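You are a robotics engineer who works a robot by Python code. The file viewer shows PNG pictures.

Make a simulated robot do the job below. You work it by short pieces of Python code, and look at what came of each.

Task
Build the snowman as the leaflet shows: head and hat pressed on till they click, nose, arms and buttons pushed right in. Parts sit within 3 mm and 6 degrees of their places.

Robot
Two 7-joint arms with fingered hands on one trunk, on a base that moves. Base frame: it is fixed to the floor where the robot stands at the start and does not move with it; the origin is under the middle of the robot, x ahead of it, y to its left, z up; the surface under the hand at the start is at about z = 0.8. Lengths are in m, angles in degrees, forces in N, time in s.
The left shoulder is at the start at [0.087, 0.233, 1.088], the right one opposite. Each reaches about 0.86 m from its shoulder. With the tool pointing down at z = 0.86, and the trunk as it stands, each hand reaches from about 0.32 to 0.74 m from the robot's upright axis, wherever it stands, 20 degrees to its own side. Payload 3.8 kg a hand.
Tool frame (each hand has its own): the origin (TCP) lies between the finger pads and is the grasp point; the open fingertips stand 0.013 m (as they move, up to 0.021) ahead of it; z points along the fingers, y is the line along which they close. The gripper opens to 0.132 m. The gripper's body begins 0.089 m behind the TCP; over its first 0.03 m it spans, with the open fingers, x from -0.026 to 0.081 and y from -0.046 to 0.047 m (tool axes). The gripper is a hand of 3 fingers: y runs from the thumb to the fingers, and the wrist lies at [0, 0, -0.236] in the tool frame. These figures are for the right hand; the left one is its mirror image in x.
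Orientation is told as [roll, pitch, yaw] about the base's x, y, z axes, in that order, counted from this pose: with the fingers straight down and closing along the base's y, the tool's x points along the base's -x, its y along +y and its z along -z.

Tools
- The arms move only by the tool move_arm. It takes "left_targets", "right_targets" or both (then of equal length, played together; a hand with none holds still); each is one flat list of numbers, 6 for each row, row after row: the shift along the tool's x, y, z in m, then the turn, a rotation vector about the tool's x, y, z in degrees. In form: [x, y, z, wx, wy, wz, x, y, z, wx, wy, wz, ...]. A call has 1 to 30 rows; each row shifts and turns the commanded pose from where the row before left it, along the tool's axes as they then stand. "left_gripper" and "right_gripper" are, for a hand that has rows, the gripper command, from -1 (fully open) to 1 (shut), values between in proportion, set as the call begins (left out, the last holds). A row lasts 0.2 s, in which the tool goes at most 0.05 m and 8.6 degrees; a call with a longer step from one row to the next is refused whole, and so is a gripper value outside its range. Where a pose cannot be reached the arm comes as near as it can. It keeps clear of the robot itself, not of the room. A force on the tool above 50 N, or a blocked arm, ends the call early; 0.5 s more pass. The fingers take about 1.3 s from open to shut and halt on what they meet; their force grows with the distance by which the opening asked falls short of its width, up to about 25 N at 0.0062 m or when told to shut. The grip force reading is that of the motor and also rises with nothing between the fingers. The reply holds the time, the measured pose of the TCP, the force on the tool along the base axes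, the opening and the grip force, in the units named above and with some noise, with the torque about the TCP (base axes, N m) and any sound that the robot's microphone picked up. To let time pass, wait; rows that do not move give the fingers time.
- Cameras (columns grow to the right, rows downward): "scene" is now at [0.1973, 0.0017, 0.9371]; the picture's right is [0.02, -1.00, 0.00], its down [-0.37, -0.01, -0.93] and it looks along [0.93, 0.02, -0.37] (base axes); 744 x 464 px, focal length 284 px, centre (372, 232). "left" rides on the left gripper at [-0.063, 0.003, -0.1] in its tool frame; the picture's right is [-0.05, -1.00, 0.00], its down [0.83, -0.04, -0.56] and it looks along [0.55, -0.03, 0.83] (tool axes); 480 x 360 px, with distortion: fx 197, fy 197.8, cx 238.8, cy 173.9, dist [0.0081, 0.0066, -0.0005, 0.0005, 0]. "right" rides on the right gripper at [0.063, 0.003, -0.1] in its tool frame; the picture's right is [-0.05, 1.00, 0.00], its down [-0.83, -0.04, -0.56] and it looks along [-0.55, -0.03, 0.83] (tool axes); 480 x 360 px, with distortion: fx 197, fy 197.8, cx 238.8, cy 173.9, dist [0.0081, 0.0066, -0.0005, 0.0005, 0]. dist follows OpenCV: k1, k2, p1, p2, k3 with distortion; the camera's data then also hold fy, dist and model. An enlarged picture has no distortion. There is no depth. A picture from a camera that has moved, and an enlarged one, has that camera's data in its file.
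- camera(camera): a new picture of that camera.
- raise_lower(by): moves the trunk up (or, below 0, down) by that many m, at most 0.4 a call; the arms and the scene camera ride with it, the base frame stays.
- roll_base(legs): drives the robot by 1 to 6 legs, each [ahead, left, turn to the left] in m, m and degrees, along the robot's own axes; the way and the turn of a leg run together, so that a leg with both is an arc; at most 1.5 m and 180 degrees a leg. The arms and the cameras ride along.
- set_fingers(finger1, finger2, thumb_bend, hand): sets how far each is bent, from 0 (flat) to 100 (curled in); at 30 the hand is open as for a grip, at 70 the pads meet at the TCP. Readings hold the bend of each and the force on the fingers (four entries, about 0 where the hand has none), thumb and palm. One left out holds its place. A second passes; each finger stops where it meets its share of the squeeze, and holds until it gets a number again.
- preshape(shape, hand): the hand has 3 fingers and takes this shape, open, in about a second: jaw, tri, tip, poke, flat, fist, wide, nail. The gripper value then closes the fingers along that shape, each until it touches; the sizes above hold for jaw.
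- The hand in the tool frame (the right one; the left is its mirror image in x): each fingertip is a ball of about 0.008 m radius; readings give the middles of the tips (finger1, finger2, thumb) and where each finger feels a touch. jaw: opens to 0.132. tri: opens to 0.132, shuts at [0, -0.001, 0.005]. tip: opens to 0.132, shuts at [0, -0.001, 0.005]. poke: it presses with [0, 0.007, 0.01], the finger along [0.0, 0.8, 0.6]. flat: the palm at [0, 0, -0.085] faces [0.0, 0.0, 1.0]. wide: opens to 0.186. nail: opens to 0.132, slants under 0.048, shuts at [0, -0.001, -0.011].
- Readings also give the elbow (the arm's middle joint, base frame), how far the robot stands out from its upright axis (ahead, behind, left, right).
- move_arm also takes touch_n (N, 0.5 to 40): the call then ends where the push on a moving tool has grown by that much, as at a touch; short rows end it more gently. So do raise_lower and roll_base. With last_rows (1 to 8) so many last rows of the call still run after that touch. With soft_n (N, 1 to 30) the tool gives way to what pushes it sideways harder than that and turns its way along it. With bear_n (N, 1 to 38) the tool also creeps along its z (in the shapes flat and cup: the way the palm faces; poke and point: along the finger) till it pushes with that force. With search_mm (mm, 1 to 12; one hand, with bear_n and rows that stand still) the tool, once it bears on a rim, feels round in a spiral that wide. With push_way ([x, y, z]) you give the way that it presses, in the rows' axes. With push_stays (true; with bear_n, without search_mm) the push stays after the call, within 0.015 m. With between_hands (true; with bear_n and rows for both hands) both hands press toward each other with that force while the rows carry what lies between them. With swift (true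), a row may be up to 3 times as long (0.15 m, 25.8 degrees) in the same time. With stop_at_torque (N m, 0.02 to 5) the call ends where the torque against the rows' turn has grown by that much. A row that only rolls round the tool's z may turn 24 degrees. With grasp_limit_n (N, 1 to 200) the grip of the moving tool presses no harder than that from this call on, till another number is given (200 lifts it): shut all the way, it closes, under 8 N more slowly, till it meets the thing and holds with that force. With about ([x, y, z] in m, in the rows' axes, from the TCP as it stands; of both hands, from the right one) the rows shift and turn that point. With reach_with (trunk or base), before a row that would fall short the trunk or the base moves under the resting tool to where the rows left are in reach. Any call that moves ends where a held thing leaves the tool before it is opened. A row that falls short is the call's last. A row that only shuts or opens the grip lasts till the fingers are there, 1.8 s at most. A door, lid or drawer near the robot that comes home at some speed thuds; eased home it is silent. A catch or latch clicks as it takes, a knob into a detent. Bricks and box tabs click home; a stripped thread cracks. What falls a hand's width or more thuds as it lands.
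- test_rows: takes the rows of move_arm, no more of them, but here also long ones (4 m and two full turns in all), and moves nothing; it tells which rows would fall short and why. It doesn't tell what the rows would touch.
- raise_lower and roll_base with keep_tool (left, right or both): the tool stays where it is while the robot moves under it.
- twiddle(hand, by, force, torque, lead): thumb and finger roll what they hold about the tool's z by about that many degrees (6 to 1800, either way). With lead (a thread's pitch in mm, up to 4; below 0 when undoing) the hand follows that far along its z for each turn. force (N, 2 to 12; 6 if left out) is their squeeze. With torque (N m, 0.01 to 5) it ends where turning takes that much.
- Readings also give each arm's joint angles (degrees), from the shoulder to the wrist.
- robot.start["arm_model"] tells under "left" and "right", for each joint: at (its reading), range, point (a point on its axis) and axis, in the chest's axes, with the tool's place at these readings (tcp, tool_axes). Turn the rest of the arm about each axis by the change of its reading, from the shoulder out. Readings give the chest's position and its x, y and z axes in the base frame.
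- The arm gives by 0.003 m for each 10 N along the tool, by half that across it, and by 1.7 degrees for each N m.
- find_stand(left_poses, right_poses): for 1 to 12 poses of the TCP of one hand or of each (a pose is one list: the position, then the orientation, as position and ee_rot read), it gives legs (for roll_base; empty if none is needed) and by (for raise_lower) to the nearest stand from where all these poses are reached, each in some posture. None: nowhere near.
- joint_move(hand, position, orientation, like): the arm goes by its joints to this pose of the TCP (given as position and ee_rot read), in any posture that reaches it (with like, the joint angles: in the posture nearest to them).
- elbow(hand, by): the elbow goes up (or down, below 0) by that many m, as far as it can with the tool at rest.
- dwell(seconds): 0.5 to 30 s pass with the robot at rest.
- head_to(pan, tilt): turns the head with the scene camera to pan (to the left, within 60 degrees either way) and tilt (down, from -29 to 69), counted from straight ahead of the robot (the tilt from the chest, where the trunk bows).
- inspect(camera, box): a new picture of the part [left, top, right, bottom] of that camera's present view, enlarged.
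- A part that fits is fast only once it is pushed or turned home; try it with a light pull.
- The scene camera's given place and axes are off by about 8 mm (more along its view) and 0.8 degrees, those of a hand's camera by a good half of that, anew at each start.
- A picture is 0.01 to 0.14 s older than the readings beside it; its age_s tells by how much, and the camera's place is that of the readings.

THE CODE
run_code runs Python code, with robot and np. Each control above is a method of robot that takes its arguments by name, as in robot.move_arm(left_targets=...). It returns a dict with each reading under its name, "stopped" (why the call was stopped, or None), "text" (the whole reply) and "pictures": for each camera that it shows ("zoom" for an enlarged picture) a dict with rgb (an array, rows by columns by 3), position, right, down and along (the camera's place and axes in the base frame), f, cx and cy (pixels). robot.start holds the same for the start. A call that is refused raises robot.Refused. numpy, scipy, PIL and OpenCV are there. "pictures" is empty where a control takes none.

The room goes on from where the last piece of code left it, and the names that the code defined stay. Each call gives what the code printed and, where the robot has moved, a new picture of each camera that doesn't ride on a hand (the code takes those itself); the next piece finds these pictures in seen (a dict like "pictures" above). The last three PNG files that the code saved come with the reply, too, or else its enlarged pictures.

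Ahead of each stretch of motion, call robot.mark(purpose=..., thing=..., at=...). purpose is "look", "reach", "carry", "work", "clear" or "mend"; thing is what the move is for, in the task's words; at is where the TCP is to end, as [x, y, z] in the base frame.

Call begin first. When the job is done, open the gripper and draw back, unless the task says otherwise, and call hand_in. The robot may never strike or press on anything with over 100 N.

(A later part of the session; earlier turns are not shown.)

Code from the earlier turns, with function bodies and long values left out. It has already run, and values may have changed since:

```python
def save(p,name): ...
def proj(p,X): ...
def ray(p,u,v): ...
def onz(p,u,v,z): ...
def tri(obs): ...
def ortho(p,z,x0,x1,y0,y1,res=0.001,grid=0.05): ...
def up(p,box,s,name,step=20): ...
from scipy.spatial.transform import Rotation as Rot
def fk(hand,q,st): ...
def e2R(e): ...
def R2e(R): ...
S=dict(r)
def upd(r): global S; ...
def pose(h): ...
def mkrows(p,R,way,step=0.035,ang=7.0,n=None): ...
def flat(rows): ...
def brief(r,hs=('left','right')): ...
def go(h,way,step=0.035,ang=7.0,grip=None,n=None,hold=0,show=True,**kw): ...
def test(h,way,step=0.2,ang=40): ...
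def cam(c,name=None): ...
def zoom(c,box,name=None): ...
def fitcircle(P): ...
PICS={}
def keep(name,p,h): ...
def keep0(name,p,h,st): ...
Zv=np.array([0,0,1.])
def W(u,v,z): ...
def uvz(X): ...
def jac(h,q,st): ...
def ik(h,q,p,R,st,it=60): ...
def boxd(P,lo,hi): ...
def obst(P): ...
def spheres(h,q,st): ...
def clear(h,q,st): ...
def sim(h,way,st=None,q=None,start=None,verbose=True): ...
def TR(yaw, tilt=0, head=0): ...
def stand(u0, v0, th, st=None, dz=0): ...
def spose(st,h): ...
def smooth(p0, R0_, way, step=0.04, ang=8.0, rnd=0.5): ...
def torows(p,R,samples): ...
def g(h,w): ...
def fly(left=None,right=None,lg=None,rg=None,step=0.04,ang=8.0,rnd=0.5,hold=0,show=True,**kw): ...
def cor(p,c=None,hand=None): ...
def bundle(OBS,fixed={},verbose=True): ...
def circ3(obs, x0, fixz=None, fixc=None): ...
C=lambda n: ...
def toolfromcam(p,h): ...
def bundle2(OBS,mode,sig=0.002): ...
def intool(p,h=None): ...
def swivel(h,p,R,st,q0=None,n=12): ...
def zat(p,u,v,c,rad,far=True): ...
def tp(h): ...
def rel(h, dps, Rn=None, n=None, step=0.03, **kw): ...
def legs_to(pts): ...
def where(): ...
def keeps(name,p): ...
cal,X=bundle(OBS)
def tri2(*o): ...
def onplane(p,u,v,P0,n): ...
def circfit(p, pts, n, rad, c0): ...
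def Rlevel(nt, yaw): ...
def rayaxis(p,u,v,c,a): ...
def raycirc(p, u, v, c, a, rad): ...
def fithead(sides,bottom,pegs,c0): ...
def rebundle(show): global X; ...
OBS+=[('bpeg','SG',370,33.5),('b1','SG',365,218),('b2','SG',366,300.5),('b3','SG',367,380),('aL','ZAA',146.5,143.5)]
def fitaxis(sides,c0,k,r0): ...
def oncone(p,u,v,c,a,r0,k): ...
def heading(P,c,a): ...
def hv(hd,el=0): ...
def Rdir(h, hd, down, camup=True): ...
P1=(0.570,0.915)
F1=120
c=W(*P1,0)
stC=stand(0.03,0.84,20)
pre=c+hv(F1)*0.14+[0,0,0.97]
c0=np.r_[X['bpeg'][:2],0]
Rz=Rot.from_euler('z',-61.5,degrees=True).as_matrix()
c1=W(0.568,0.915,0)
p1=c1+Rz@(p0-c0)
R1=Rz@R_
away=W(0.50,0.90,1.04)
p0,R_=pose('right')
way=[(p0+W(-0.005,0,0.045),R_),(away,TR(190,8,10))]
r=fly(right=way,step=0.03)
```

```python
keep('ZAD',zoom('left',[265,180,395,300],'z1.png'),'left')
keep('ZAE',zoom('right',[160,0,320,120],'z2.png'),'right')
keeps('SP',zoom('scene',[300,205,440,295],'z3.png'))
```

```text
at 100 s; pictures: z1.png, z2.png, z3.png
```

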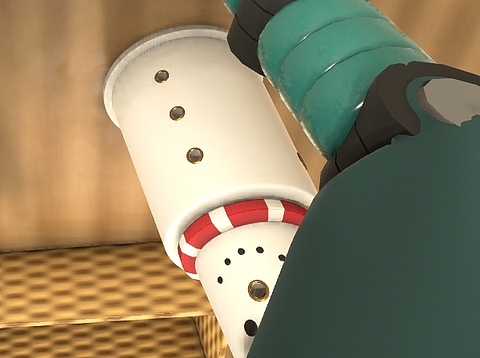

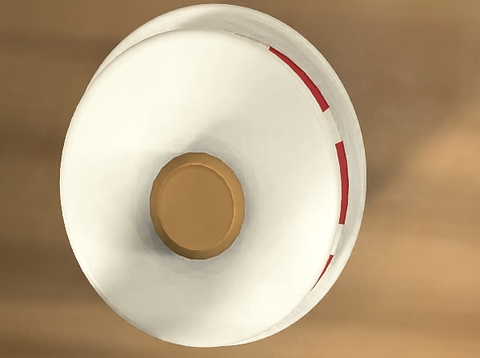

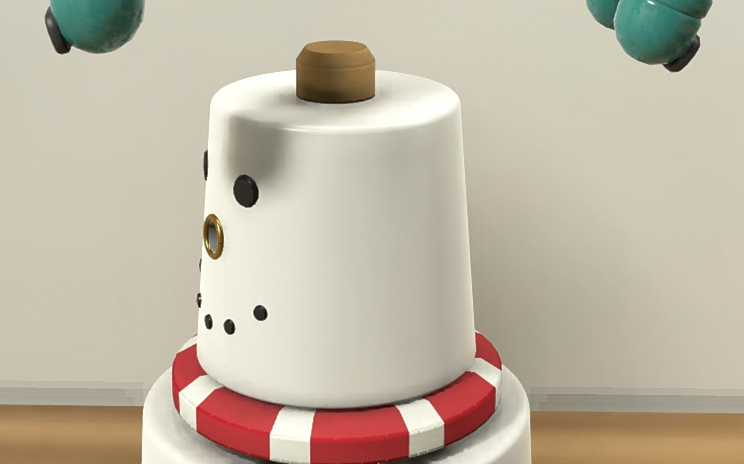

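```python
OBS+=[('hp2','SP',335.5,46.5),('hp2','ZAE',196,208),('n2','SP',213.5,236.5),('n2','ZAD',258,291),('c1','SO',250,246),('c1','ZAD',195,155.5),('c2','SO',249,301),('c2','ZAD',177.5,113.5),('c3','SO',248,354),('c3','ZAD',162,76.5),('e2','SP',246,190.5),('e2','ZAD',250.5,328),('mm2','SP',208.5,321.5),('mm2','ZAD',241.5,252)]
rebundle(['hp2','n2','c1','c2','c3','mm2','hat','nosetip','red','green','yellow'])
for k in ['n2','mm2','c1','c2','c3']: print(k,heading(X[k],X['hp2'],Zv),np.linalg.norm((X[k]-X['hp2'])[:2]))
stA=stand(0.05,-0.085,-3)
print(uvz(stA['left_position']),uvz(stA['right_position']),clear('left',S['left_joint angles'],stA),clear('right',S['right_joint angles'],stA))
hatg=np.r_[X['hat'][:2],0.851]; ng=np.r_[X['nosetip'][:2],0.836]
sim('right',[(hatg+[0,0,0.07],TR(180,15,0)),(hatg,TR(180,15,0))],st=stA,start=spose(stA,'right'))
sim('left',[(ng+[0,0,0.09],TR(135,8,-45)),(ng,TR(135,8,-45))],st=stA,start=spose(stA,'left'))
```

```text
left [-1.1  1.4 -0.3] [-0.14  0.17  0.54] sd [1.  1.1 1.2]
right [0.3 2.5 5.1] [-0.43 -0.25  0.24] sd [0.8 1.  1.2]
scene [-2.6 -2.1 13.1] [-0.05  0.73  0.02] sd [1.1 1.7 1.4]
c1 [0.3315 1.0489 0.8998] uvz [0.5423 0.9571 0.8998] sd [1.3 0.8 1.5]
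c2 [0.3304 1.0504 0.8679] uvz [0.5416 0.9587 0.8679] sd [1.3 0.8 1.6]
c3 [0.3292 1.0518 0.8357] uvz [0.5407 0.9604 0.8357] sd [1.3 0.8 1.7]
green [0.5825 0.0286 0.8278] uvz [ 0.5758 -0.0932  0.8278] sd [0.6 0.7 2. ]
hat [ 0.7267 -0.0362  0.8603] uvz [ 0.7033 -0.1865  0.8603] sd [0.8 0.7 1.9]
hp2 [0.366  1.0143 1.0111] uvz [0.5689 0.916  1.0111] sd [0.8 0.7 1.4]
mm2 [0.3421 1.0375 0.9523] uvz [0.5503 0.9437 0.9523] sd [1.3 0.6 1.3]
n2 [0.3431 1.036  0.9722] uvz [0.551  0.9421 0.9722] sd [1.2 0.6 1.3]
nosetip [ 0.6096 -0.0994  0.8585] uvz [ 0.5756 -0.224   0.8585] sd [0.9 1.  2.4]
red [ 0.6231 -0.163   0.8306] uvz [ 0.5756 -0.289   0.8306] sd [1.  0.7 2.5]
yellow [ 0.5957 -0.0351  0.8295] uvz [ 0.5753 -0.1582  0.8295] sd [0.6 0.6 1.6]
big [('hat', 'ZL1', array([ 3.4, -0.1])), ('t1tip', 'Z2', array([-2.2, -0.5]))]
n2 124.49983997374497 0.03162648963880216
mm2 123.88557023044072 0.03331586979226078
c1 122.90284397827057 0.04889883980332901
c2 122.61794809645886 0.050705365092116025
c3 122.38630132417903 0.05257789428179343
[0.5507 0.0617 1.0288] [ 0.5237 -0.2322  1.0341] {'leaflet': (0.1521007049755776, 'palm'), 'rwall': (0.4755850975296411, 'fore'), 'bwall': (0.1853739882218999, 'cam'), 'shelf': (0.0236812931945546, 'fore'), 'basket': (0.2938503447310958, 'cam'), 'gun': (0.611502783399822, 'upper'), 'table': (0.3119149685220912, 'palm'), 'br1': (0.06813439189608389, 'fore'), 'br2': (0.7312482200417119, 'upper')} {'leaflet': (0.13053727311125102, 'wrist'), 'rwall': (0.08976190274013617, 'upper'), 'bwall': (0.19343273403259434, 'cam'), 'shelf': (0.2771900761808047, 'fore'), 'basket': (0.5261658315482839, 'upper'), 'gun': (0.9638895674474472, 'upper'), 'table': (0.31499393412875065, 'palm'), 'br1': (0.3206656807098866, 'fore'), 'br2': (1.1214975944250594, 'upper')}
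  q [ 114.  -13.  139.   45.   70.   60. -100.] err 0.0001 elbow uvz [ 0.351 -0.171  1.216]
  q [105. -13. 138.  39.  69.  55. -96.] err 0.0000 elbow uvz [ 0.358 -0.186  1.172]
  clear {'leaflet': (0.052, 'fore'), 'bwall': (0.034, 'cam')} emax 0.0001
  q [106.  12. -94.  54. -75.  69. 109.] err 0.0000 elbow uvz [0.398 0.048 1.222]
  q [ 98.   6. -97.  47. -79.  62. 107.] err 0.0000 elbow uvz [0.391 0.033 1.165]
  clear {'leaflet': (0.049, 'upper'), 'shelf': (0.037, 'fore')} emax 0.0000
at 100 s; pictures: none, as the robot has not moved
```

```python
def rob(xr,yr,z,st=None):
    x,y,a=(st or S)['robot x, y, heading']; return Rot.from_euler('z',a,degrees=True).as_matrix()@np.array([xr,yr,z])+[x,y,0]
robot.mark(purpose='reach',thing='nose',at=list(ng))
r=upd(robot.preshape(shape='tip',hand='left')); print(r['left_fingertips'],r['left_bend'],r['left_grip_width'])
th=where()[2]
way=[(rob(0.45,0.14,1.06),TR(135+th+3,8,-45+th+3))]
q,w,e=sim('left',way)
if e<0.002:
    r=fly(left=way,lg=g('left',0.036)); print(r['left_fingertips'],r['left_bend'],r['left_grip_width'])
keep('PL19',cam('left','a.png'),'left');
```

```text
[[-0.0118, 0.0742, 0.0049], [0.0121, 0.0726, 0.005], [0.0004, -0.0744, 0.0036]] [30.0, 30.0, 31.0] 0.1306
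  q [113.  65. -91. 107. -72.  74. 111.] err 0.0000 elbow uvz [0.141 1.337 1.327]
  clear {} emax 0.0000
t 103.5 stopped: None
left [0.1602, 1.2013, 1.0605] [0.0, 7.9, 169.5] F [-0.1, -0.2, 0.5] T [0.0, 0.0, 0.01] w 0.0359 gf 0.1 q [113.7, 64.9, -90.9, 107.8, -71.9, 74.3, 111.8] elb [-0.1408, 1.3384, 1.3271]
extra {"left joints allow a turn about the tool's z of": [280.0, -60.0], 'stops so far': 1}
[[-0.0112, 0.0257, 0.0049], [0.0118, 0.0264, 0.0047], [0.0002, -0.0263, 0.0045]] [59.0, 59.0, 59.0] 0.0359
at 104 s; pictures: scene, a.png
```

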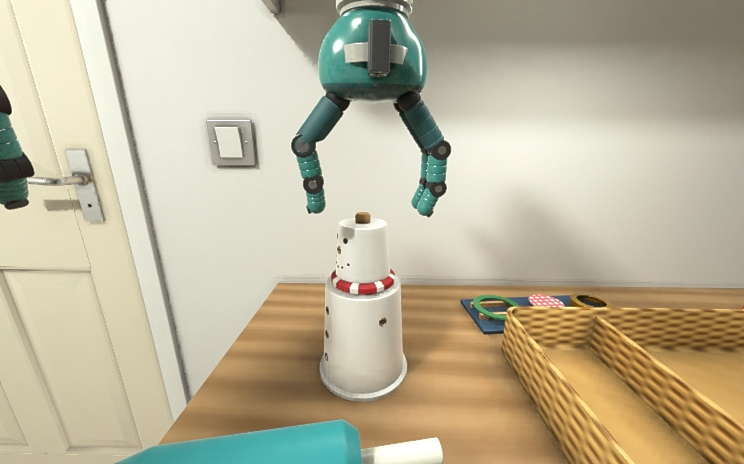

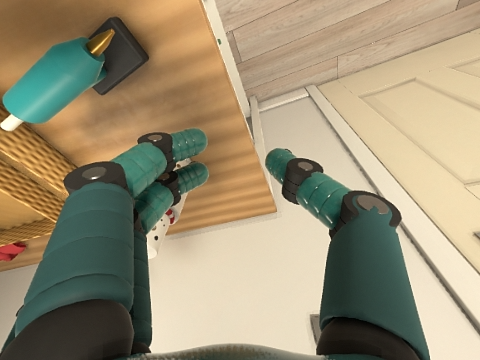

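```python
robot.mark(purpose='reach',thing='hat and nose',at=list(hatg))
r=upd(robot.roll_base(legs=legs_to([(0.02,0.60,-3),(0.04,-0.075,-3)]))); brief(r); print(where())
keep('PL20',cam('left','a.png'),'left'); keep('PR20',cam('right','b.png'),'right');
```

```text
t 112.1 stopped: None
left [0.477, 0.1497, 1.0599] [-0.1, 8.0, 146.9] F [-0.1, 0.8, -0.1] T [-0.02, 0.01, -0.02] w 0.0359 gf 0.1 q [113.7, 64.9, -90.9, 107.8, -71.8, 74.4, 111.6] elb [0.2541, 0.3914, 1.3252]
right [0.5481, -0.104, 1.0337] [-0.7, 3.9, 176.4] F [-0.8, 0.3, -0.4] T [-0.02, -0.04, -0.01] w 0.0833 gf 0.0 q [146.1, -23.7, 146.4, 95.9, 72.6, 75.4, -110.3] elb [0.2507, -0.0141, 1.317]
extra {'stops so far': 1}
[ 0.0416 -0.0703 -2.8   ]
at 112 s; pictures: scene, a.png, b.png
```

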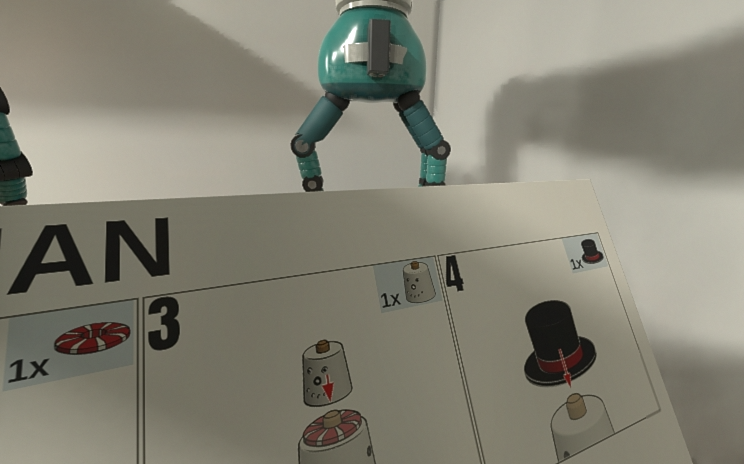

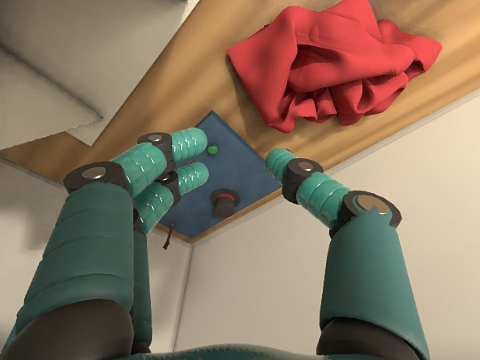

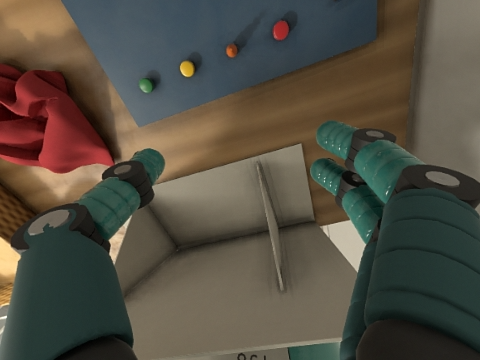

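```python
for k in ['green','yellow','red','cFL']: print(k,proj(C('PR20'),X[k]))
keep('ZAF',zoom('right',[125,10,305,135],'z1.png'),'right')
for k in ['green','yellow','red','cFL','nosetip']: print(k,proj(C('ZAF'),X[k]))
hatg=np.r_[X['hat'][:2],0.851]
Rht=TR(180,15,0)
way=[(hatg+W(-0.06,0,0.14),Rht),(hatg+W(-0.012,0,0.06),Rht)]
sim('right',way+[(hatg,Rht),(hatg+[0,0,0.09],Rht),(W(0.58,-0.35,1.03),Rht)]); print(test('right',way+[(hatg,Rht)]))
```

```text
green [[146.091   84.7978]]
yellow [[186.6852  68.5332]]
red [[280.6195  29.2142]]
cFL [[138.2971 126.5208]]
green [[ 56.4462 210.7251]]
yellow [[164.4178 167.4183]]
red [[414.1044  64.6283]]
cFL [[ 35.3015 321.0928]]
nosetip [[281.0477 115.5847]]
  q [ 131.  -18.  144.   71.   75.   63. -114.] err 0.0000 elbow uvz [ 0.3   -0.105  1.278]
  q [ 115.  -13.  140.   50.   72.   59. -104.] err 0.0000 elbow uvz [ 0.343 -0.153  1.215]
  q [104. -10. 137.  36.  69.  56. -97.] err 0.0001 elbow uvz [ 0.356 -0.184  1.167]
  q [ 115.  -10.  138.   44.   70.   63. -100.] err 0.0000 elbow uvz [ 0.349 -0.166  1.223]
  q [ 137.   -6.  142.   93.   77.   62. -143.] err 0.0000 elbow uvz [ 0.309 -0.153  1.34 ]
  clear {'leaflet': (0.047, 'fore'), 'rwall': (0.06, 'palm'), 'bwall': (0.034, 'cam')} emax 0.0001
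every row is in reach
right fingertips at the last pose, as now bent (base frame): [[0.75, -0.084, 0.849], [0.728, -0.089, 0.843], [0.717, 0.016, 0.846]]
at 112 s; pictures: scene, z1.png
```

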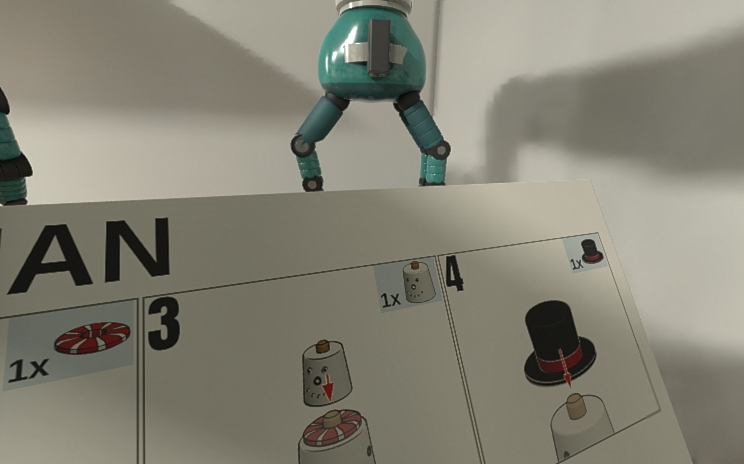

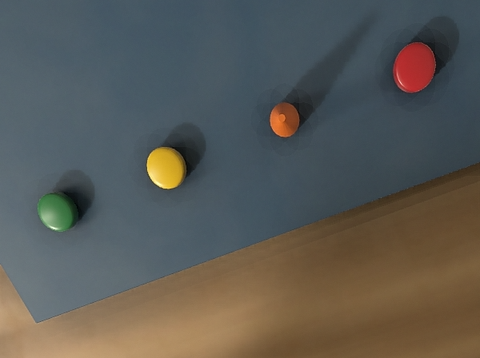

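```python
OBS+=[('green','ZAF',56.5,212),('yellow','ZAF',165,168),('red','ZAF',414,67),('cFL','ZAF',36,323),('nosetip','ZAF',281.5,118)]
hatg=np.r_[X['hat'][:2],0.8435]-Rht[:,2]*0.005
robot.mark(purpose='reach',thing='hat',at=list(hatg))
r=fly(right=[(hatg+W(-0.06,0,0.14),Rht),(hatg+W(-0.011,0,0.045),Rht)],rg=g('right',0.075))
print(tp('right')[0],hatg+W(-0.011,0,0.045))
keep('PR21',cam('right','a.png'),'right'); keep('ZAG',zoom('right',[150,60,330,195],'z1.png'),'right');
```

```text
t 114.0 stopped: None
right [0.7159, -0.0392, 0.893] [0.0, 15.1, -168.3] F [-0.2, 0.0, 0.6] T [0.0, 0.0, 0.0] w 0.074 gf 0.0 q [110.6, -14.4, 133.6, 48.1, 77.1, 59.3, -103.5] elb [0.3677, -0.0748, 1.1966]
extra {"right joints allow a turn about the tool's z of": [270.0, -70.0], 'stops so far': 1}
[ 0.7167 -0.0408  0.8926] [ 0.7147 -0.0387  0.8933]
at 114 s; pictures: scene, a.png, z1.png
```

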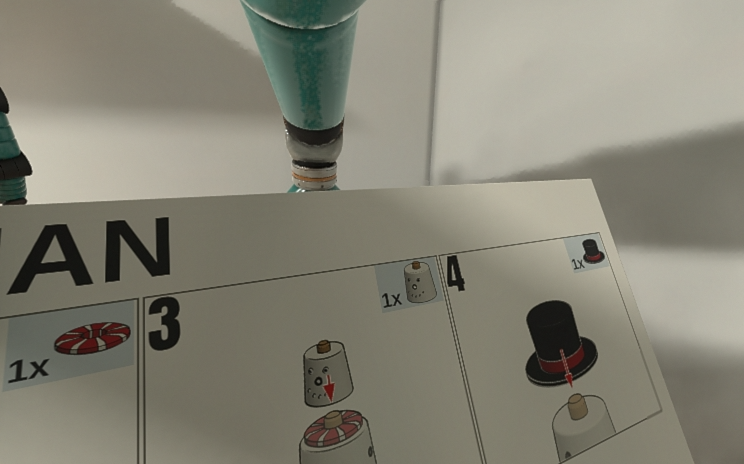

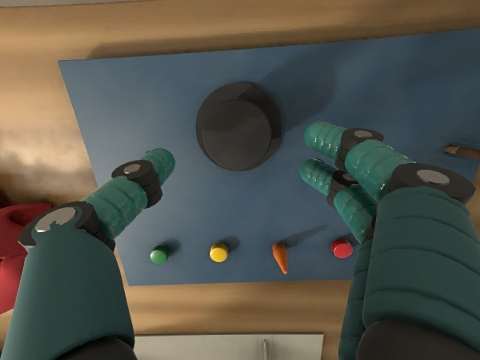

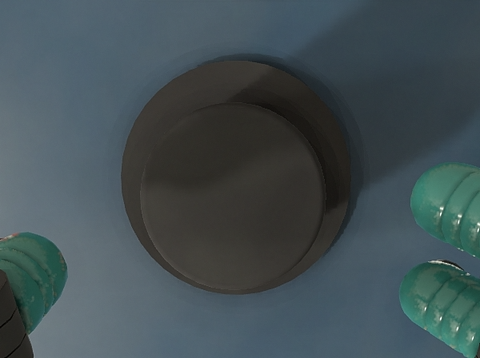

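```python
print('brim',circfit(C('ZAG'),[(121,175),(150,100),(235,60),(320,98),(352,178),(235,293),(160,262),(310,268)],Zv,0.038,[0.726,-0.036,0.824]))
print('crown',circ3([(C('ZAG'),[(141,200),(233,104),(325,200),(235,291),(170,130),(300,133)]),(C('ZC'),[(329,165),(383,106),(439,163),(380,224)]),(C('ZF'),[(83,190),(130,242),(150,127)])],[0.726,-0.036,0.86,0.024]))
keep('ZAH',zoom('right',[260,230,360,285],'z1.png'),'right'); keep('ZAI',zoom('right',[140,230,240,285],'z2.png'),'right');
```

```text
brim (array([ 0.7267, -0.0376,  0.8239]), np.float64(0.40260381015706087))
crown (array([ 0.7263, -0.0366,  0.8618,  0.0242]), np.float64(1.7))
at 114 s; pictures: z1.png, z2.png
```

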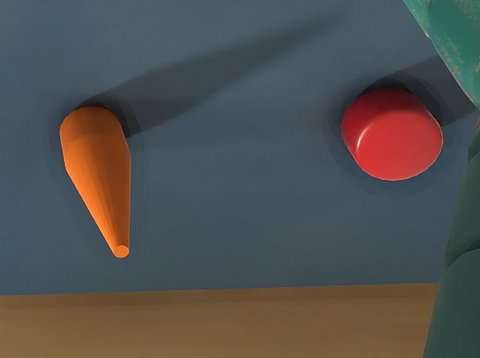

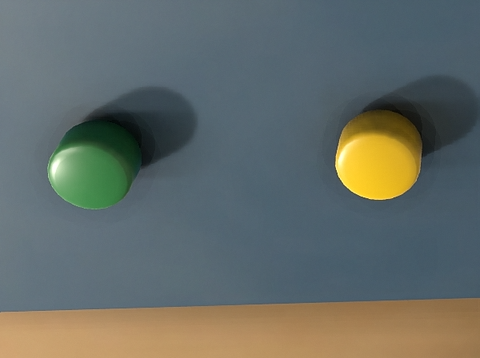

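```python
OBS+=[('nosetip','ZAH',121.5,251),('red','ZAH',399,146),('green','ZAI',88,176),('yellow','ZAI',377,168)]
rebundle(['hat','nosetip','red','green','yellow','cFL','cFR'])
print('yellow r',[np.round(rayaxis(C('ZAI'),u,v,X['yellow'],Zv),4) for u,v in [(335,165),(422,150),(341,130),(420,135)]],'bottom',zat(C('ZAI'),382,110,X['yellow'],0.0097,False),'top near',zat(C('ZAI'),378,138,X['yellow'],0.0097,False),'top far',zat(C('ZAI'),377,200,X['yellow'],0.0097,True))
print('nose r',[np.round(rayaxis(C('ZAH'),u,v,X['nosetip'],Zv),4) for u,v in [(60,130),(122,128),(66,168),(131,160),(90,212),(130,205)]],'bottom',zat(C('ZAH'),88,106,X['nosetip'],0.007,False))
t,R=tp('right'); hatg=np.array([0.7266,-0.037,0.8435])-Rht[:,2]*0.005
robot.mark(purpose='reach',thing='hat',at=list(hatg))
r=rel('right',[hatg-t],step=0.016,show=False); print(tp('right')[0],hatg)
r=upd(robot.move_arm(right_targets=[0]*6,right_gripper=1.0)); brief(r,('right',)); print(r['right_fingertips'],r['right_finger forces'])
keep('ZAJ',zoom('right',[140,70,340,220],'z1.png'),'right');
```

```text
left [-0.6  1.9 -0.6] [-0.12  0.11  0.51] sd [0.9 1.1 1.2]
right [-0.   2.2  5.3] [-0.41 -0.24  0.23] sd [0.7 0.9 1.2]
scene [-2.7 -2.4 13.2] [-0.06  0.74  0.01] sd [1.1 1.7 1.4]
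cFL [0.5234 0.0671 0.8205] uvz [ 0.526  -0.0432  0.8205] sd [0.6 0.6 1.6]
cFR [ 0.5972 -0.285   0.8224] uvz [ 0.5248 -0.4029  0.8224] sd [0.8 0.9 1.8]
green [0.5822 0.0286 0.83  ] uvz [ 0.5754 -0.0931  0.83  ] sd [0.5 0.5 1.5]
hat [ 0.7264 -0.0365  0.8603] uvz [ 0.703  -0.1867  0.8603] sd [0.8 0.7 1.8]
nosetip [ 0.6097 -0.0991  0.857 ] uvz [ 0.5758 -0.2237  0.857 ] sd [0.5 0.4 1.5]
red [ 0.6228 -0.1628  0.8307] uvz [ 0.5753 -0.2888  0.8307] sd [0.5 0.5 1.6]
yellow [ 0.5955 -0.0353  0.8305] uvz [ 0.5752 -0.1584  0.8305] sd [0.5 0.4 1.5]
big [('cFL', 'PR', array([ 2.1, -0.2])), ('hat', 'ZL1', array([3.5, 0. ])), ('t1tip', 'Z2', array([-2.2, -0.5]))]
yellow r [array([0.0088, 0.0026]), array([-0.0099, -0.0058]), array([ 0.0092, -0.0086]), array([-0.0091, -0.0108])] bottom [ 0.6052 -0.0349  0.8243] top near [ 0.6052 -0.035   0.8335] top far [ 0.5859 -0.0367  0.8308]
nose r [array([ 0.0064, -0.0351]), array([-0.0072, -0.0315]), array([ 0.0069, -0.0231]), array([-0.007 , -0.0214]), array([ 0.004 , -0.0099]), array([-0.0042, -0.0096])] bottom [ 0.6165 -0.0972  0.8241]
[ 0.724  -0.0376  0.8482] [ 0.7253 -0.0373  0.8483]
t 116.7 stopped: None
right [0.7227, -0.0361, 0.8481] [-0.1, 15.1, -168.3] F [0.1, -0.1, -0.2] T [0.03, 0.02, -0.02] w 0.0424 gf 24.9 q [102.1, -13.1, 127.0, 38.7, 79.6, 58.1, -98.9] elb [0.3771, -0.0972, 1.1555]
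extra {'left_mean force': [0.09, 0.07, 0.06], 'right_mean force': [0.03, -0.01, 0.14], 'right_touch': [[0.0093, 0.0238, 0.004], [-0.0096, 0.0234, 0.005], [0.0008, -0.0234, 0.0032]], "right joints allow a turn about the tool's z of": [270.0, -70.0], 'stops so far': 1}
[[0.0123, 0.03, 0.0048], [-0.0124, 0.0278, 0.0048], [-0.0002, -0.0303, 0.0032]] [6.0, 5.7, 0.0, 0.0, 11.6, 0.0]
at 117 s; pictures: scene, z1.png
```

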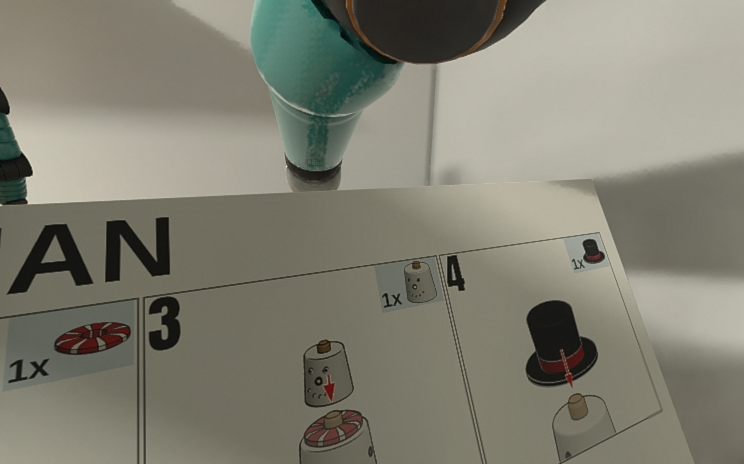

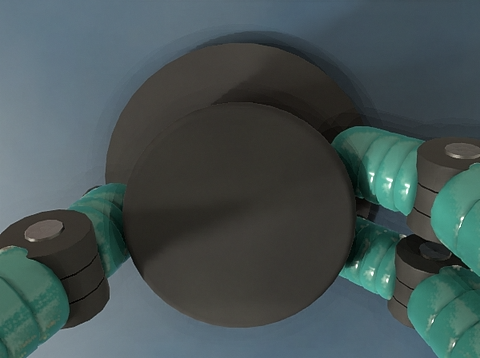

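```python
tg,Rg=toolfromcam(PICS['ZAJ'],'right'); hatax=Rg.T@Zv
cb,_=circfit(C('ZAJ'),[(106,165),(130,100),(180,57),(245,43),(310,63),(350,105)],Zv,0.038,[0.726,-0.037,0.824]); print(cb,Rg.T@(cb-tg))
p0,R_=pose('right'); park=W(0.58,-0.35,1.03)
way=[(p0+[0,0,0.10],R_),(park,TR(180,12,0))]
q,w,e=sim('right',way)
robot.mark(purpose='carry',thing='hat',at=list(park))
if e<0.002: r=fly(right=way); print(r['right_finger forces'])
keep('ZAK',zoom('right',[140,70,340,220],'z1.png'),'right');
ng=np.r_[X['nosetip'][:2],0.836]; Rn_=TR(135,8,-45)
wayL=[(W(0.53,-0.06,0.98),Rn_),(ng+[0,0,0.07],Rn_)]
sim('left',wayL+[(ng,Rn_)]); print(test('left',wayL+[(ng,Rn_)]))
```

```text
[ 0.7269 -0.0358  0.8223] [-0.0035 -0.0008  0.0258]
  q [ 114.  -14.  128.   47.   80.   67. -103.] err 0.0000 elbow uvz [ 0.343 -0.152  1.214]
  q [ 129.  -11.  130.   90.   82.   74. -142.] err 0.0000 elbow uvz [ 0.32  -0.141  1.297]
  clear {'leaflet': (0.053, 'fore'), 'rwall': (0.06, 'palm'), 'bwall': (0.038, 'cam')} emax 0.0001
t 118.9 stopped: None
right [0.6415, -0.2209, 1.0321] [0.2, 11.9, -167.9] F [0.1, -0.1, -0.6] T [-0.03, -0.03, -0.01] w 0.0418 gf 25.0 q [128.8, -11.3, 128.8, 89.6, 82.5, 74.6, -141.8] elb [0.341, -0.0713, 1.295]
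extra {'right_touch': [[0.0087, 0.0248, 0.0039], [-0.0087, 0.023, 0.0052], [0.0011, -0.0221, 0.0025]], "right joints allow a turn about the tool's z of": [310.0, -30.0], 'stops so far': 1}
[12.2, 11.7, 0.1, 0.1, 22.8, 0.1]
  q [109.  43. -94.  93. -78.  68. 118.] err 0.0000 elbow uvz [0.388 0.229 1.284]
  q [104.   6. -93.  45. -76.  69. 106.] err 0.0001 elbow uvz [0.382 0.039 1.198]
  q [ 97.   1. -95.  37. -78.  65. 103.] err 0.0000 elbow uvz [0.372 0.024 1.152]
  clear {'leaflet': (0.034, 'upper'), 'shelf': (0.072, 'fore')} emax 0.0001
every row is in reach
left fingertips at the last pose, as now bent (base frame): [[0.586, -0.114, 0.83], [0.606, -0.127, 0.833], [0.625, -0.076, 0.832]]
at 119 s; pictures: scene, z1.png
```

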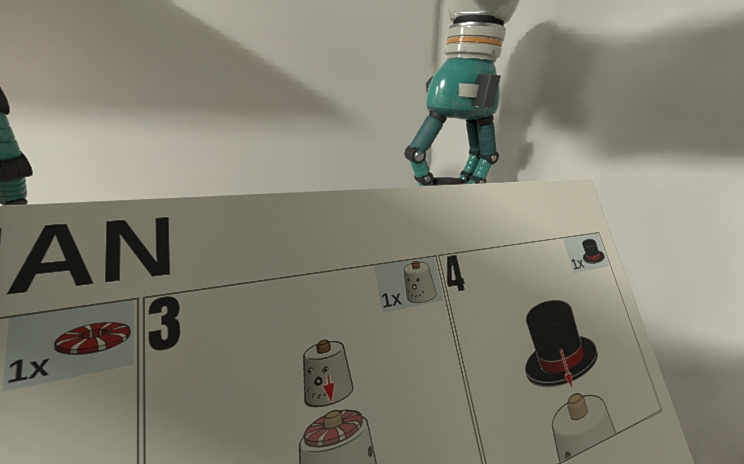

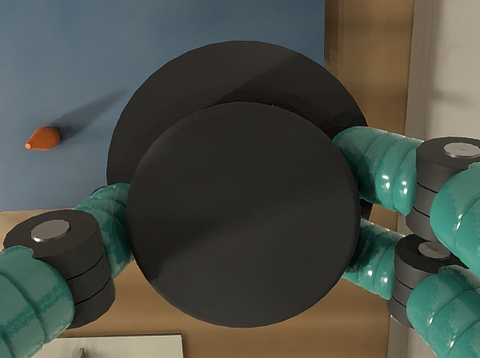

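```python
ng=np.r_[X['nosetip'][:2],0.833]-Rn_[:,2]*0.005
robot.mark(purpose='reach',thing='nose',at=list(ng))
r=fly(left=[(W(0.53,-0.08,0.97),Rn_),(ng+[0,0,0.05],Rn_)])
print(tp('left')[0],ng+[0,0,0.05])
keep('PL22',cam('left','a.png'),'left'); keep('ZAL',zoom('left',[170,70,310,175],'z1.png'),'left'); keep('PR22',cam('right','b.png'),'right')
print(proj(C('ZAL'),X['nosetip']),proj(C('ZAL'),np.r_[X['nosetip'][:2],0.822]))
```

```text
t 121.4 stopped: None
left [0.6092, -0.0983, 0.8891] [0.0, 7.9, 146.9] F [0.4, 0.6, -0.6] T [0.0, -0.02, 0.0] w 0.0361 gf 0.0 q [101.7, 4.6, -92.0, 42.4, -78.0, 69.0, 104.7] elb [0.3622, 0.1122, 1.1844]
extra {'right_touch': [[0.0089, 0.0249, 0.0034], [-0.0085, 0.0231, 0.005], [0.0008, -0.0217, 0.0037]], "left joints allow a turn about the tool's z of": [270.0, -70.0], 'stops so far': 1}
[ 0.6107 -0.0982  0.8902] [ 0.6091 -0.0987  0.888 ]
[[229.8797 223.4907]] [[230.7347 150.6706]]
at 121 s; pictures: scene, a.png, z1.png, b.png
```

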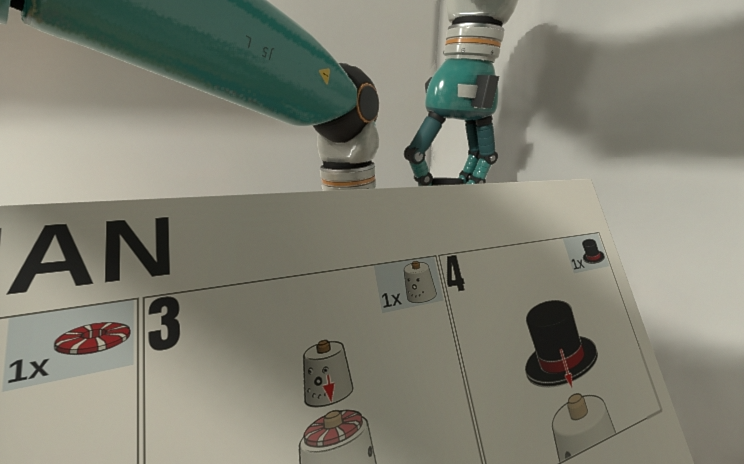

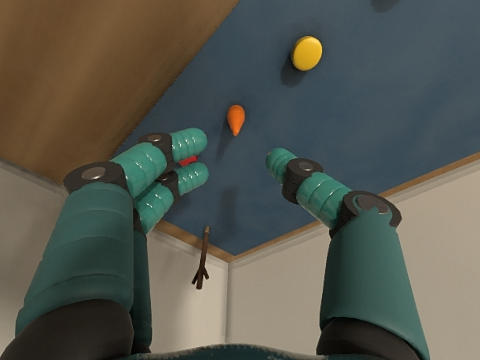

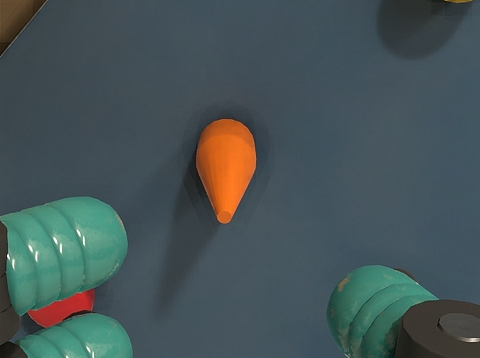

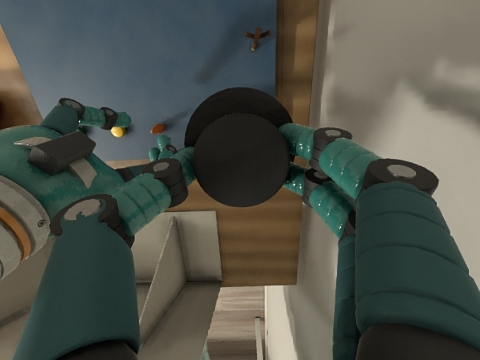

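```python
t,R=toolfromcam(PICS['ZAL'],'left')
nt_=onz(C('ZAL'),224,217,0.857); print(nt_, 'r',[np.round(rayaxis(C('ZAL'),u,v,nt_,Zv),4) for u,v in [(196,160),(256,160)]])
tgt=np.r_[nt_[:2],0.8335]-Rn_[:,2]*0.005
r=rel('left',[tgt-t+[0,0,0.004],[0,0,-0.004]],step=0.016,touch_n=3,hold=1); print(tp('left')[0],tgt)
keep('ZAM',zoom('left',[170,100,310,205],'z1.png'),'left')
t,R=toolfromcam(PICS['ZAM'],'left'); print(proj(C('ZAM'),t+R@[0,0,0.005]+[0,0,0.0235]),proj(C('ZAM'),t+R@[0,0,0.005]))
```

```text
[ 0.6077 -0.0993  0.857 ] r [array([ 0.007 , -0.0247]), array([-0.0073, -0.0256])]
t 123.8 stopped: None
left [0.6043, -0.0999, 0.8352] [0.0, 8.0, 146.9] F [-0.3, -0.4, 0.8] T [0.0, 0.0, 0.02] w 0.0361 gf 0.1 q [97.0, 1.6, -94.1, 39.3, -80.0, 64.9, 104.1] elb [0.3597, 0.1044, 1.1539]
extra {'left_touch': [[-0.0159, 0.0245, 0.0147], None, None], 'right_touch': [[0.0088, 0.025, 0.0039], [-0.0091, 0.0228, 0.0049], [0.0008, -0.022, 0.0032]], "left joints allow a turn about the tool's z of": [270.0, -70.0], 'stops so far': 1}
[ 0.605  -0.1004  0.8369] [ 0.6072 -0.099   0.8385]
[[235.6091 300.5787]] [[235.6544 207.7033]]
at 124 s; pictures: scene, z1.png
```

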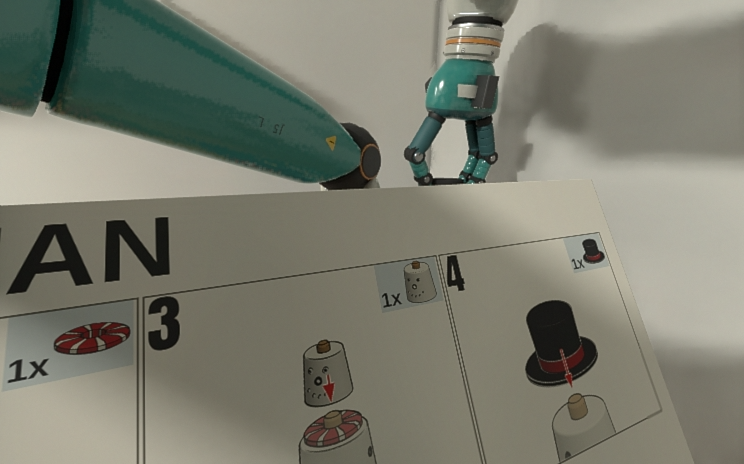

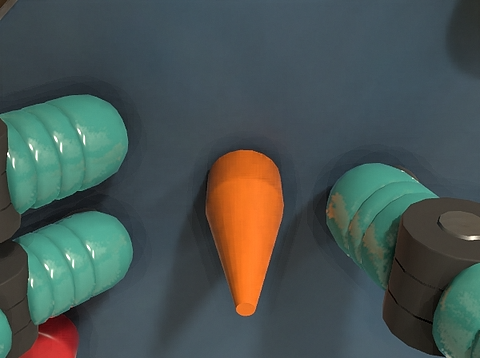

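```python
nt_=onz(C('ZAM'),245.5,309.5,0.857); c_=R.T@(np.r_[nt_[:2],0.832]-t); print('nose in tool',c_,[np.round(rayaxis(C('ZAM'),u,v,nt_,Zv),4) for u,v in [(206,205),(284,205)]])
d=R@np.array([c_[0],c_[1]-0.0015,0]); d[2]=0.0008
r=rel('left',[d],show=False); print(tp('left')[0]-t,d)
r=upd(robot.move_arm(left_targets=[0]*6,left_gripper=1.0,grasp_limit_n=12)); r=upd(robot.dwell(seconds=0.5)); brief(r,('left',)); print(r['left_fingertips'],r['left_finger forces'],r['left_bend'])
keep('ZAN',zoom('left',[170,100,310,205],'z1.png'),'left');
```

```text
nose in tool [ 0.0003 -0.0016  0.005 ] [array([ 0.007 , -0.0257]), array([-0.0073, -0.0253])]
[0.0033 0.0024 0.0009] [0.0019 0.0024 0.0008]
t 126.5 stopped: None
left [0.6074, -0.0967, 0.8368] [-0.1, 8.0, 146.9] F [0.1, -0.9, 0.0] T [0.01, -0.03, -0.01] w 0.0054 gf 9.5 q [97.0, 1.5, -94.0, 38.6, -79.9, 65.1, 103.5] elb [0.3607, 0.103, 1.1518]
extra {'left_mean force': [0.16, 0.15, 0.07], 'left_touch': [[-0.0063, 0.0058, 0.0064], [0.0057, 0.0055, 0.005], [-0.0007, -0.0039, 0.0064]], 'right_mean force': [0.0, -0.07, 0.5], 'right_touch': [[0.0088, 0.0248, 0.0047], [-0.0083, 0.0228, 0.0052], [0.0011, -0.0225, 0.003]], 'stops so far': 1}
[[-0.0114, 0.0082, 0.0036], [0.0115, 0.0097, 0.0054], [0.0005, -0.0113, 0.0037]] [2.5, 3.2, 0.0, 0.1, 4.6, 0.1] [70.0, 69.0, 68.0]
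at 127 s; pictures: scene, z1.png
```

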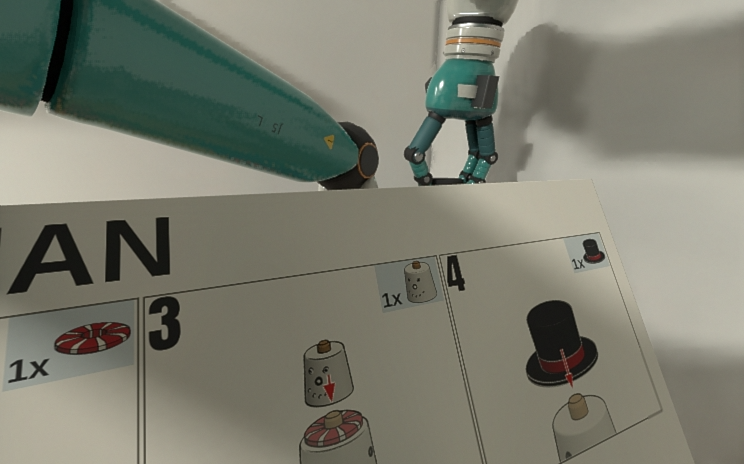

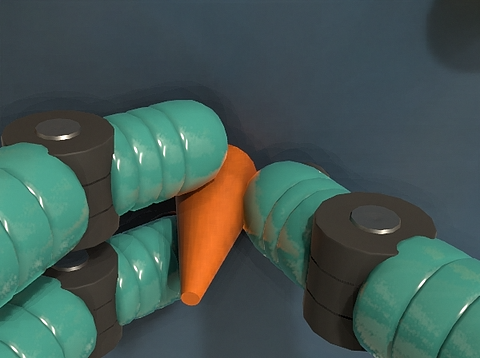

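```python
r=upd(robot.dwell(seconds=0.7)); brief(r,('left',)); print(r['left_fingertips'],r['left_finger forces'],r['left_bend'])
keep('ZAN',zoom('left',[170,100,310,205],'z1.png'),'left'); keep('ZAO',zoom('right',[110,95,200,162],'z2.png'),'right');
```

```text
t 127.2 stopped: None
left [0.6073, -0.0967, 0.8368] [-0.1, 8.0, 146.9] F [-0.2, 1.5, -0.4] T [0.05, 0.0, 0.01] w 0.0046 gf 10.0 q [97.0, 1.5, -94.0, 38.6, -79.9, 65.1, 103.5] elb [0.3607, 0.103, 1.1518]
extra {'left_mean force': [0.04, 0.36, 0.3], 'left_touch': [[-0.0068, 0.0051, 0.0057], [0.0068, 0.0057, 0.0054], [0.0001, -0.0041, 0.0056]], 'right_mean force': [-0.24, -0.01, -0.3], 'right_touch': [[0.0085, 0.0244, 0.0034], [-0.0091, 0.0232, 0.0048], [0.0007, -0.0224, 0.0032]], 'stops so far': 1}
[[-0.0112, 0.007, 0.0047], [0.0124, 0.0088, 0.0048], [0.0005, -0.0113, 0.0037]] [3.2, 4.5, 0.0, 0.0, 6.9, 0.0] [70.0, 70.0, 68.0]
at 127 s; pictures: scene, z1.png, z2.png
```

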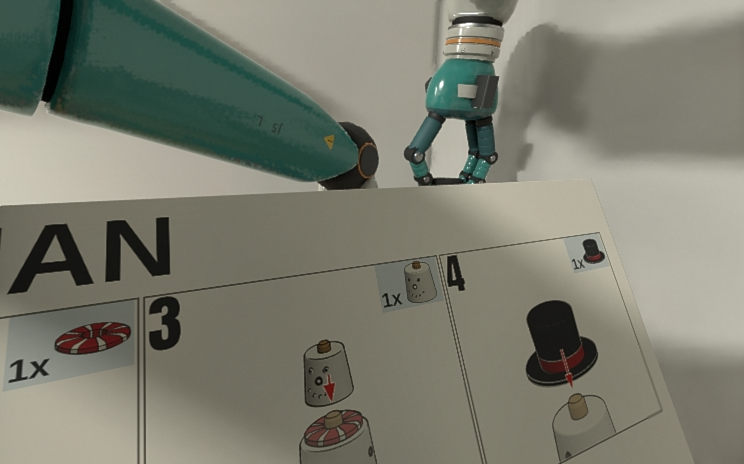

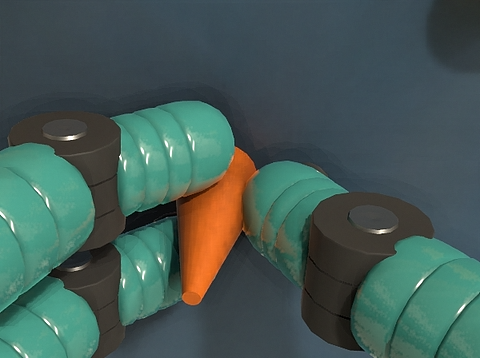

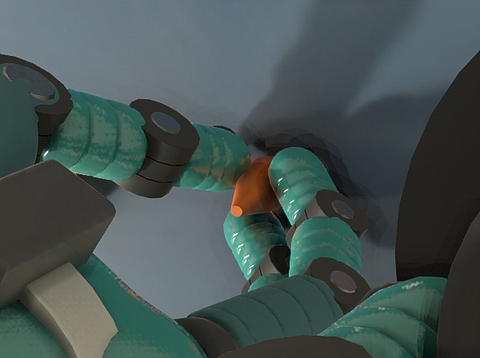

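```python
robot.mark(purpose='work',thing='nose',at=list(pose('left')[0]))
t0,R=tp('left')
r=upd(robot.move_arm(left_targets=[0,-0.0014,0,0,0,0]*2+[0]*12)); brief(r,('left',)); print(r['left_fingertips'],r['left_finger forces'],R.T@(tp('left')[0]-t0))
keep('ZAN',zoom('left',[170,100,310,205],'z1.png'),'left'); keep('ZAO',zoom('right',[110,95,200,162],'z2.png'),'right');
```

```text
t 128.2 stopped: None
left [0.609, -0.0961, 0.838] [0.0, 8.0, 146.9] F [-1.6, 0.3, 0.1] T [-0.02, 0.02, -0.04] w 0.0028 gf 11.5 q [96.9, 1.7, -93.9, 38.6, -79.8, 65.2, 103.2] elb [0.3581, 0.108, 1.1502]
extra {'left_mean force': [-1.33, -0.3, 0.09], 'left_touch': [[-0.0065, 0.0055, 0.008], [0.0067, 0.0064, 0.0045], [0.0, -0.0042, 0.0064]], 'right_mean force': [-0.04, -0.12, 0.0], 'right_touch': [[0.0083, 0.0257, 0.004], [-0.0088, 0.023, 0.0053], [0.0009, -0.0215, 0.0037]], "left joints allow a turn about the tool's z of": [270.0, -70.0], 'stops so far': 1}
[[-0.0112, 0.007, 0.0047], [0.0124, 0.0088, 0.0048], [0.0001, -0.0097, 0.0039]] [5.7, 7.1, 0.0, 0.0, 9.0, 0.0] [ 0.0004 -0.0019 -0.0012]
at 128 s; pictures: scene, z1.png, z2.png
```

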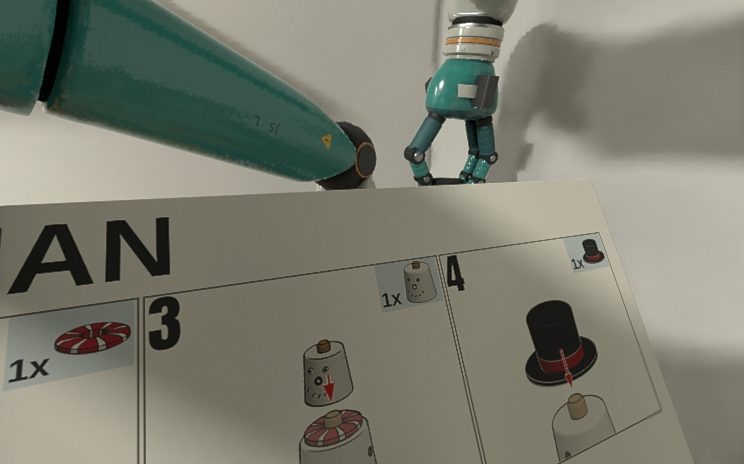

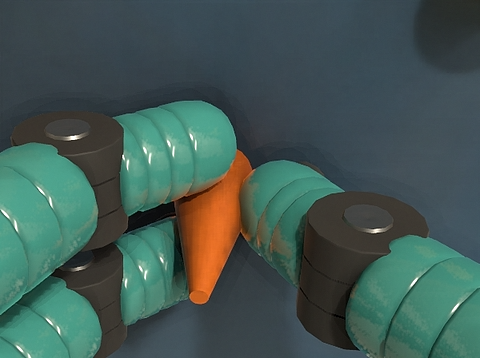

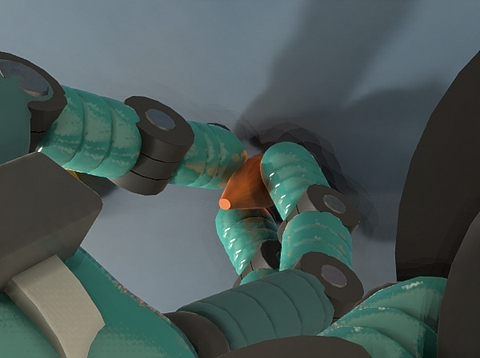

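```python
robot.mark(purpose='carry',thing='nose',at=list(pose('left')[0]+[0,0,0.04]))
r=rel('left',[[0,0,0.006],[0,0,0.01],[0,0,0.024]],step=0.008,grasp_limit_n=9,hold=1); print(r['left_fingertips'],r['left_finger forces'])
keep('ZAN',zoom('left',[170,100,310,205],'z1.png'),'left'); keep('ZAO',zoom('right',[95,95,195,170],'z2.png'),'right');
```

```text
t 129.9 stopped: None
left [0.6098, -0.0943, 0.8767] [-0.1, 8.0, 146.9] F [0.5, -0.9, 0.1] T [0.01, -0.01, 0.04] w 0.0031 gf 8.9 q [100.7, 5.0, -92.6, 43.4, -78.7, 67.8, 105.2] elb [0.3655, 0.1164, 1.1774]
extra {'left_touch': [[-0.006, 0.0055, 0.0054], [0.0067, 0.006, 0.005], [-0.0012, -0.0037, 0.006]], 'right_touch': [[0.0091, 0.025, 0.0042], [-0.0093, 0.0229, 0.0051], [0.0013, -0.0217, 0.0026]], "left joints allow a turn about the tool's z of": [270.0, -70.0], 'stops so far': 1}
[[-0.0112, 0.007, 0.0047], [0.0124, 0.0088, 0.0048], [0.0001, -0.0097, 0.0039]] [3.7, 6.3, 0.0, 0.0, 7.2, 0.1]
at 130 s; pictures: scene, z1.png, z2.png
```

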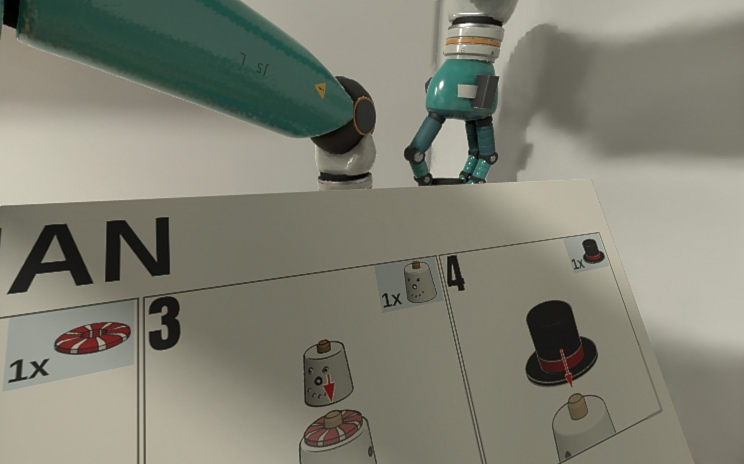

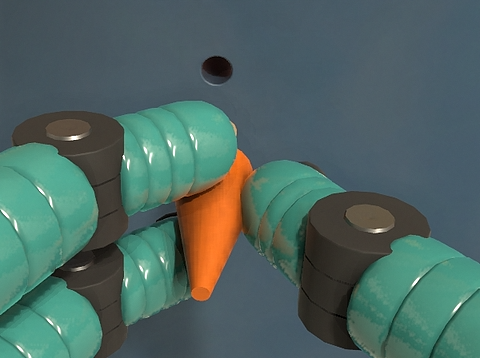

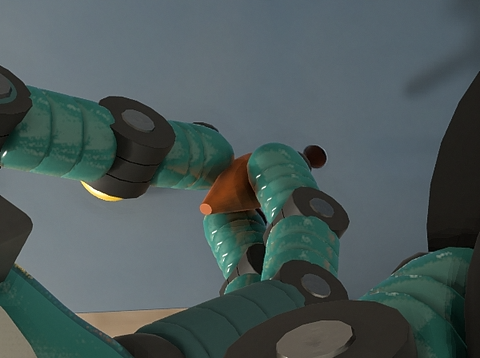

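```python
th=where()[2]; p0,R_=pose('left')
wl=[(p0+W(-0.02,0.06,0.09),R_),(rob(0.45,0.15,1.06),TR(140+th,8,-40+th))]
wr=[(rob(0.51,-0.16,1.055),TR(185+th,13,5+th))]
ql,_,e1=sim('left',wl); qr,_,e2=sim('right',wr)
stC=stand(0.03,0.835,20); print(clear('right',qr,stC)['shelf'],uvz(jac('right',qr,stC)[1]),uvz(jac('left',ql,stC)[1]))
c=W(0.569,0.916,0)
for hd in [30,45,60]:
    sim('right',[(c+[0,0,1.05],TR(hd+180,15,hd)),(c+[0,0,1.02],TR(hd+180,15,hd))],st=stC,q=qr,start=jac('right',qr,stC)[1:3])
```

```text
q [108.  24. -91.  71. -77.  71. 114.] err 0.0000 elbow uvz [0.4   0.127 1.253]
  q [112.  66. -89. 108. -73.  76. 113.] err 0.0000 elbow uvz [0.326 0.339 1.319]
  clear {'shelf': (0.063, 'fore')} emax 0.0000
  q [ 143.  -23.  138.  100.   82.   74. -138.] err 0.0000 elbow uvz [ 0.256 -0.073  1.312]
  clear {} emax 0.0000
(0.025244811397144712, 'fore') [0.564  0.8591 1.055 ] [0.4016 1.1299 1.06  ]
  q [ 145.  -23.  144.   93.   81.   70. -134.] err 0.0000 elbow uvz [0.221 0.916 1.316]
  q [ 143.  -23.  147.   94.   82.   66. -135.] err 0.0016 elbow uvz [0.227 0.917 1.309]
  clear {'shelf': (0.027, 'fore')} emax 0.0016
  q [ 142.  -22.  141.   93.   85.   74. -151.] err 0.0000 elbow uvz [0.231 0.915 1.311]
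  q [ 141.  -23.  143.   94.   86.   71. -153.] err 0.0001 elbow uvz [0.235 0.917 1.302]
  clear {'shelf': (0.021, 'fore')} emax 0.0001
  q [ 142.  -19.  142.   91.   84.   76. -167.] err 0.0000 elbow uvz [0.245 0.907 1.319]
  q [ 140.  -20.  143.   92.   86.   73. -169.] err 0.0000 elbow uvz [0.249 0.91  1.306]
  clear {'shelf': (0.011, 'fore')} emax 0.0000
at 130 s; pictures: none, as the robot has not moved
```

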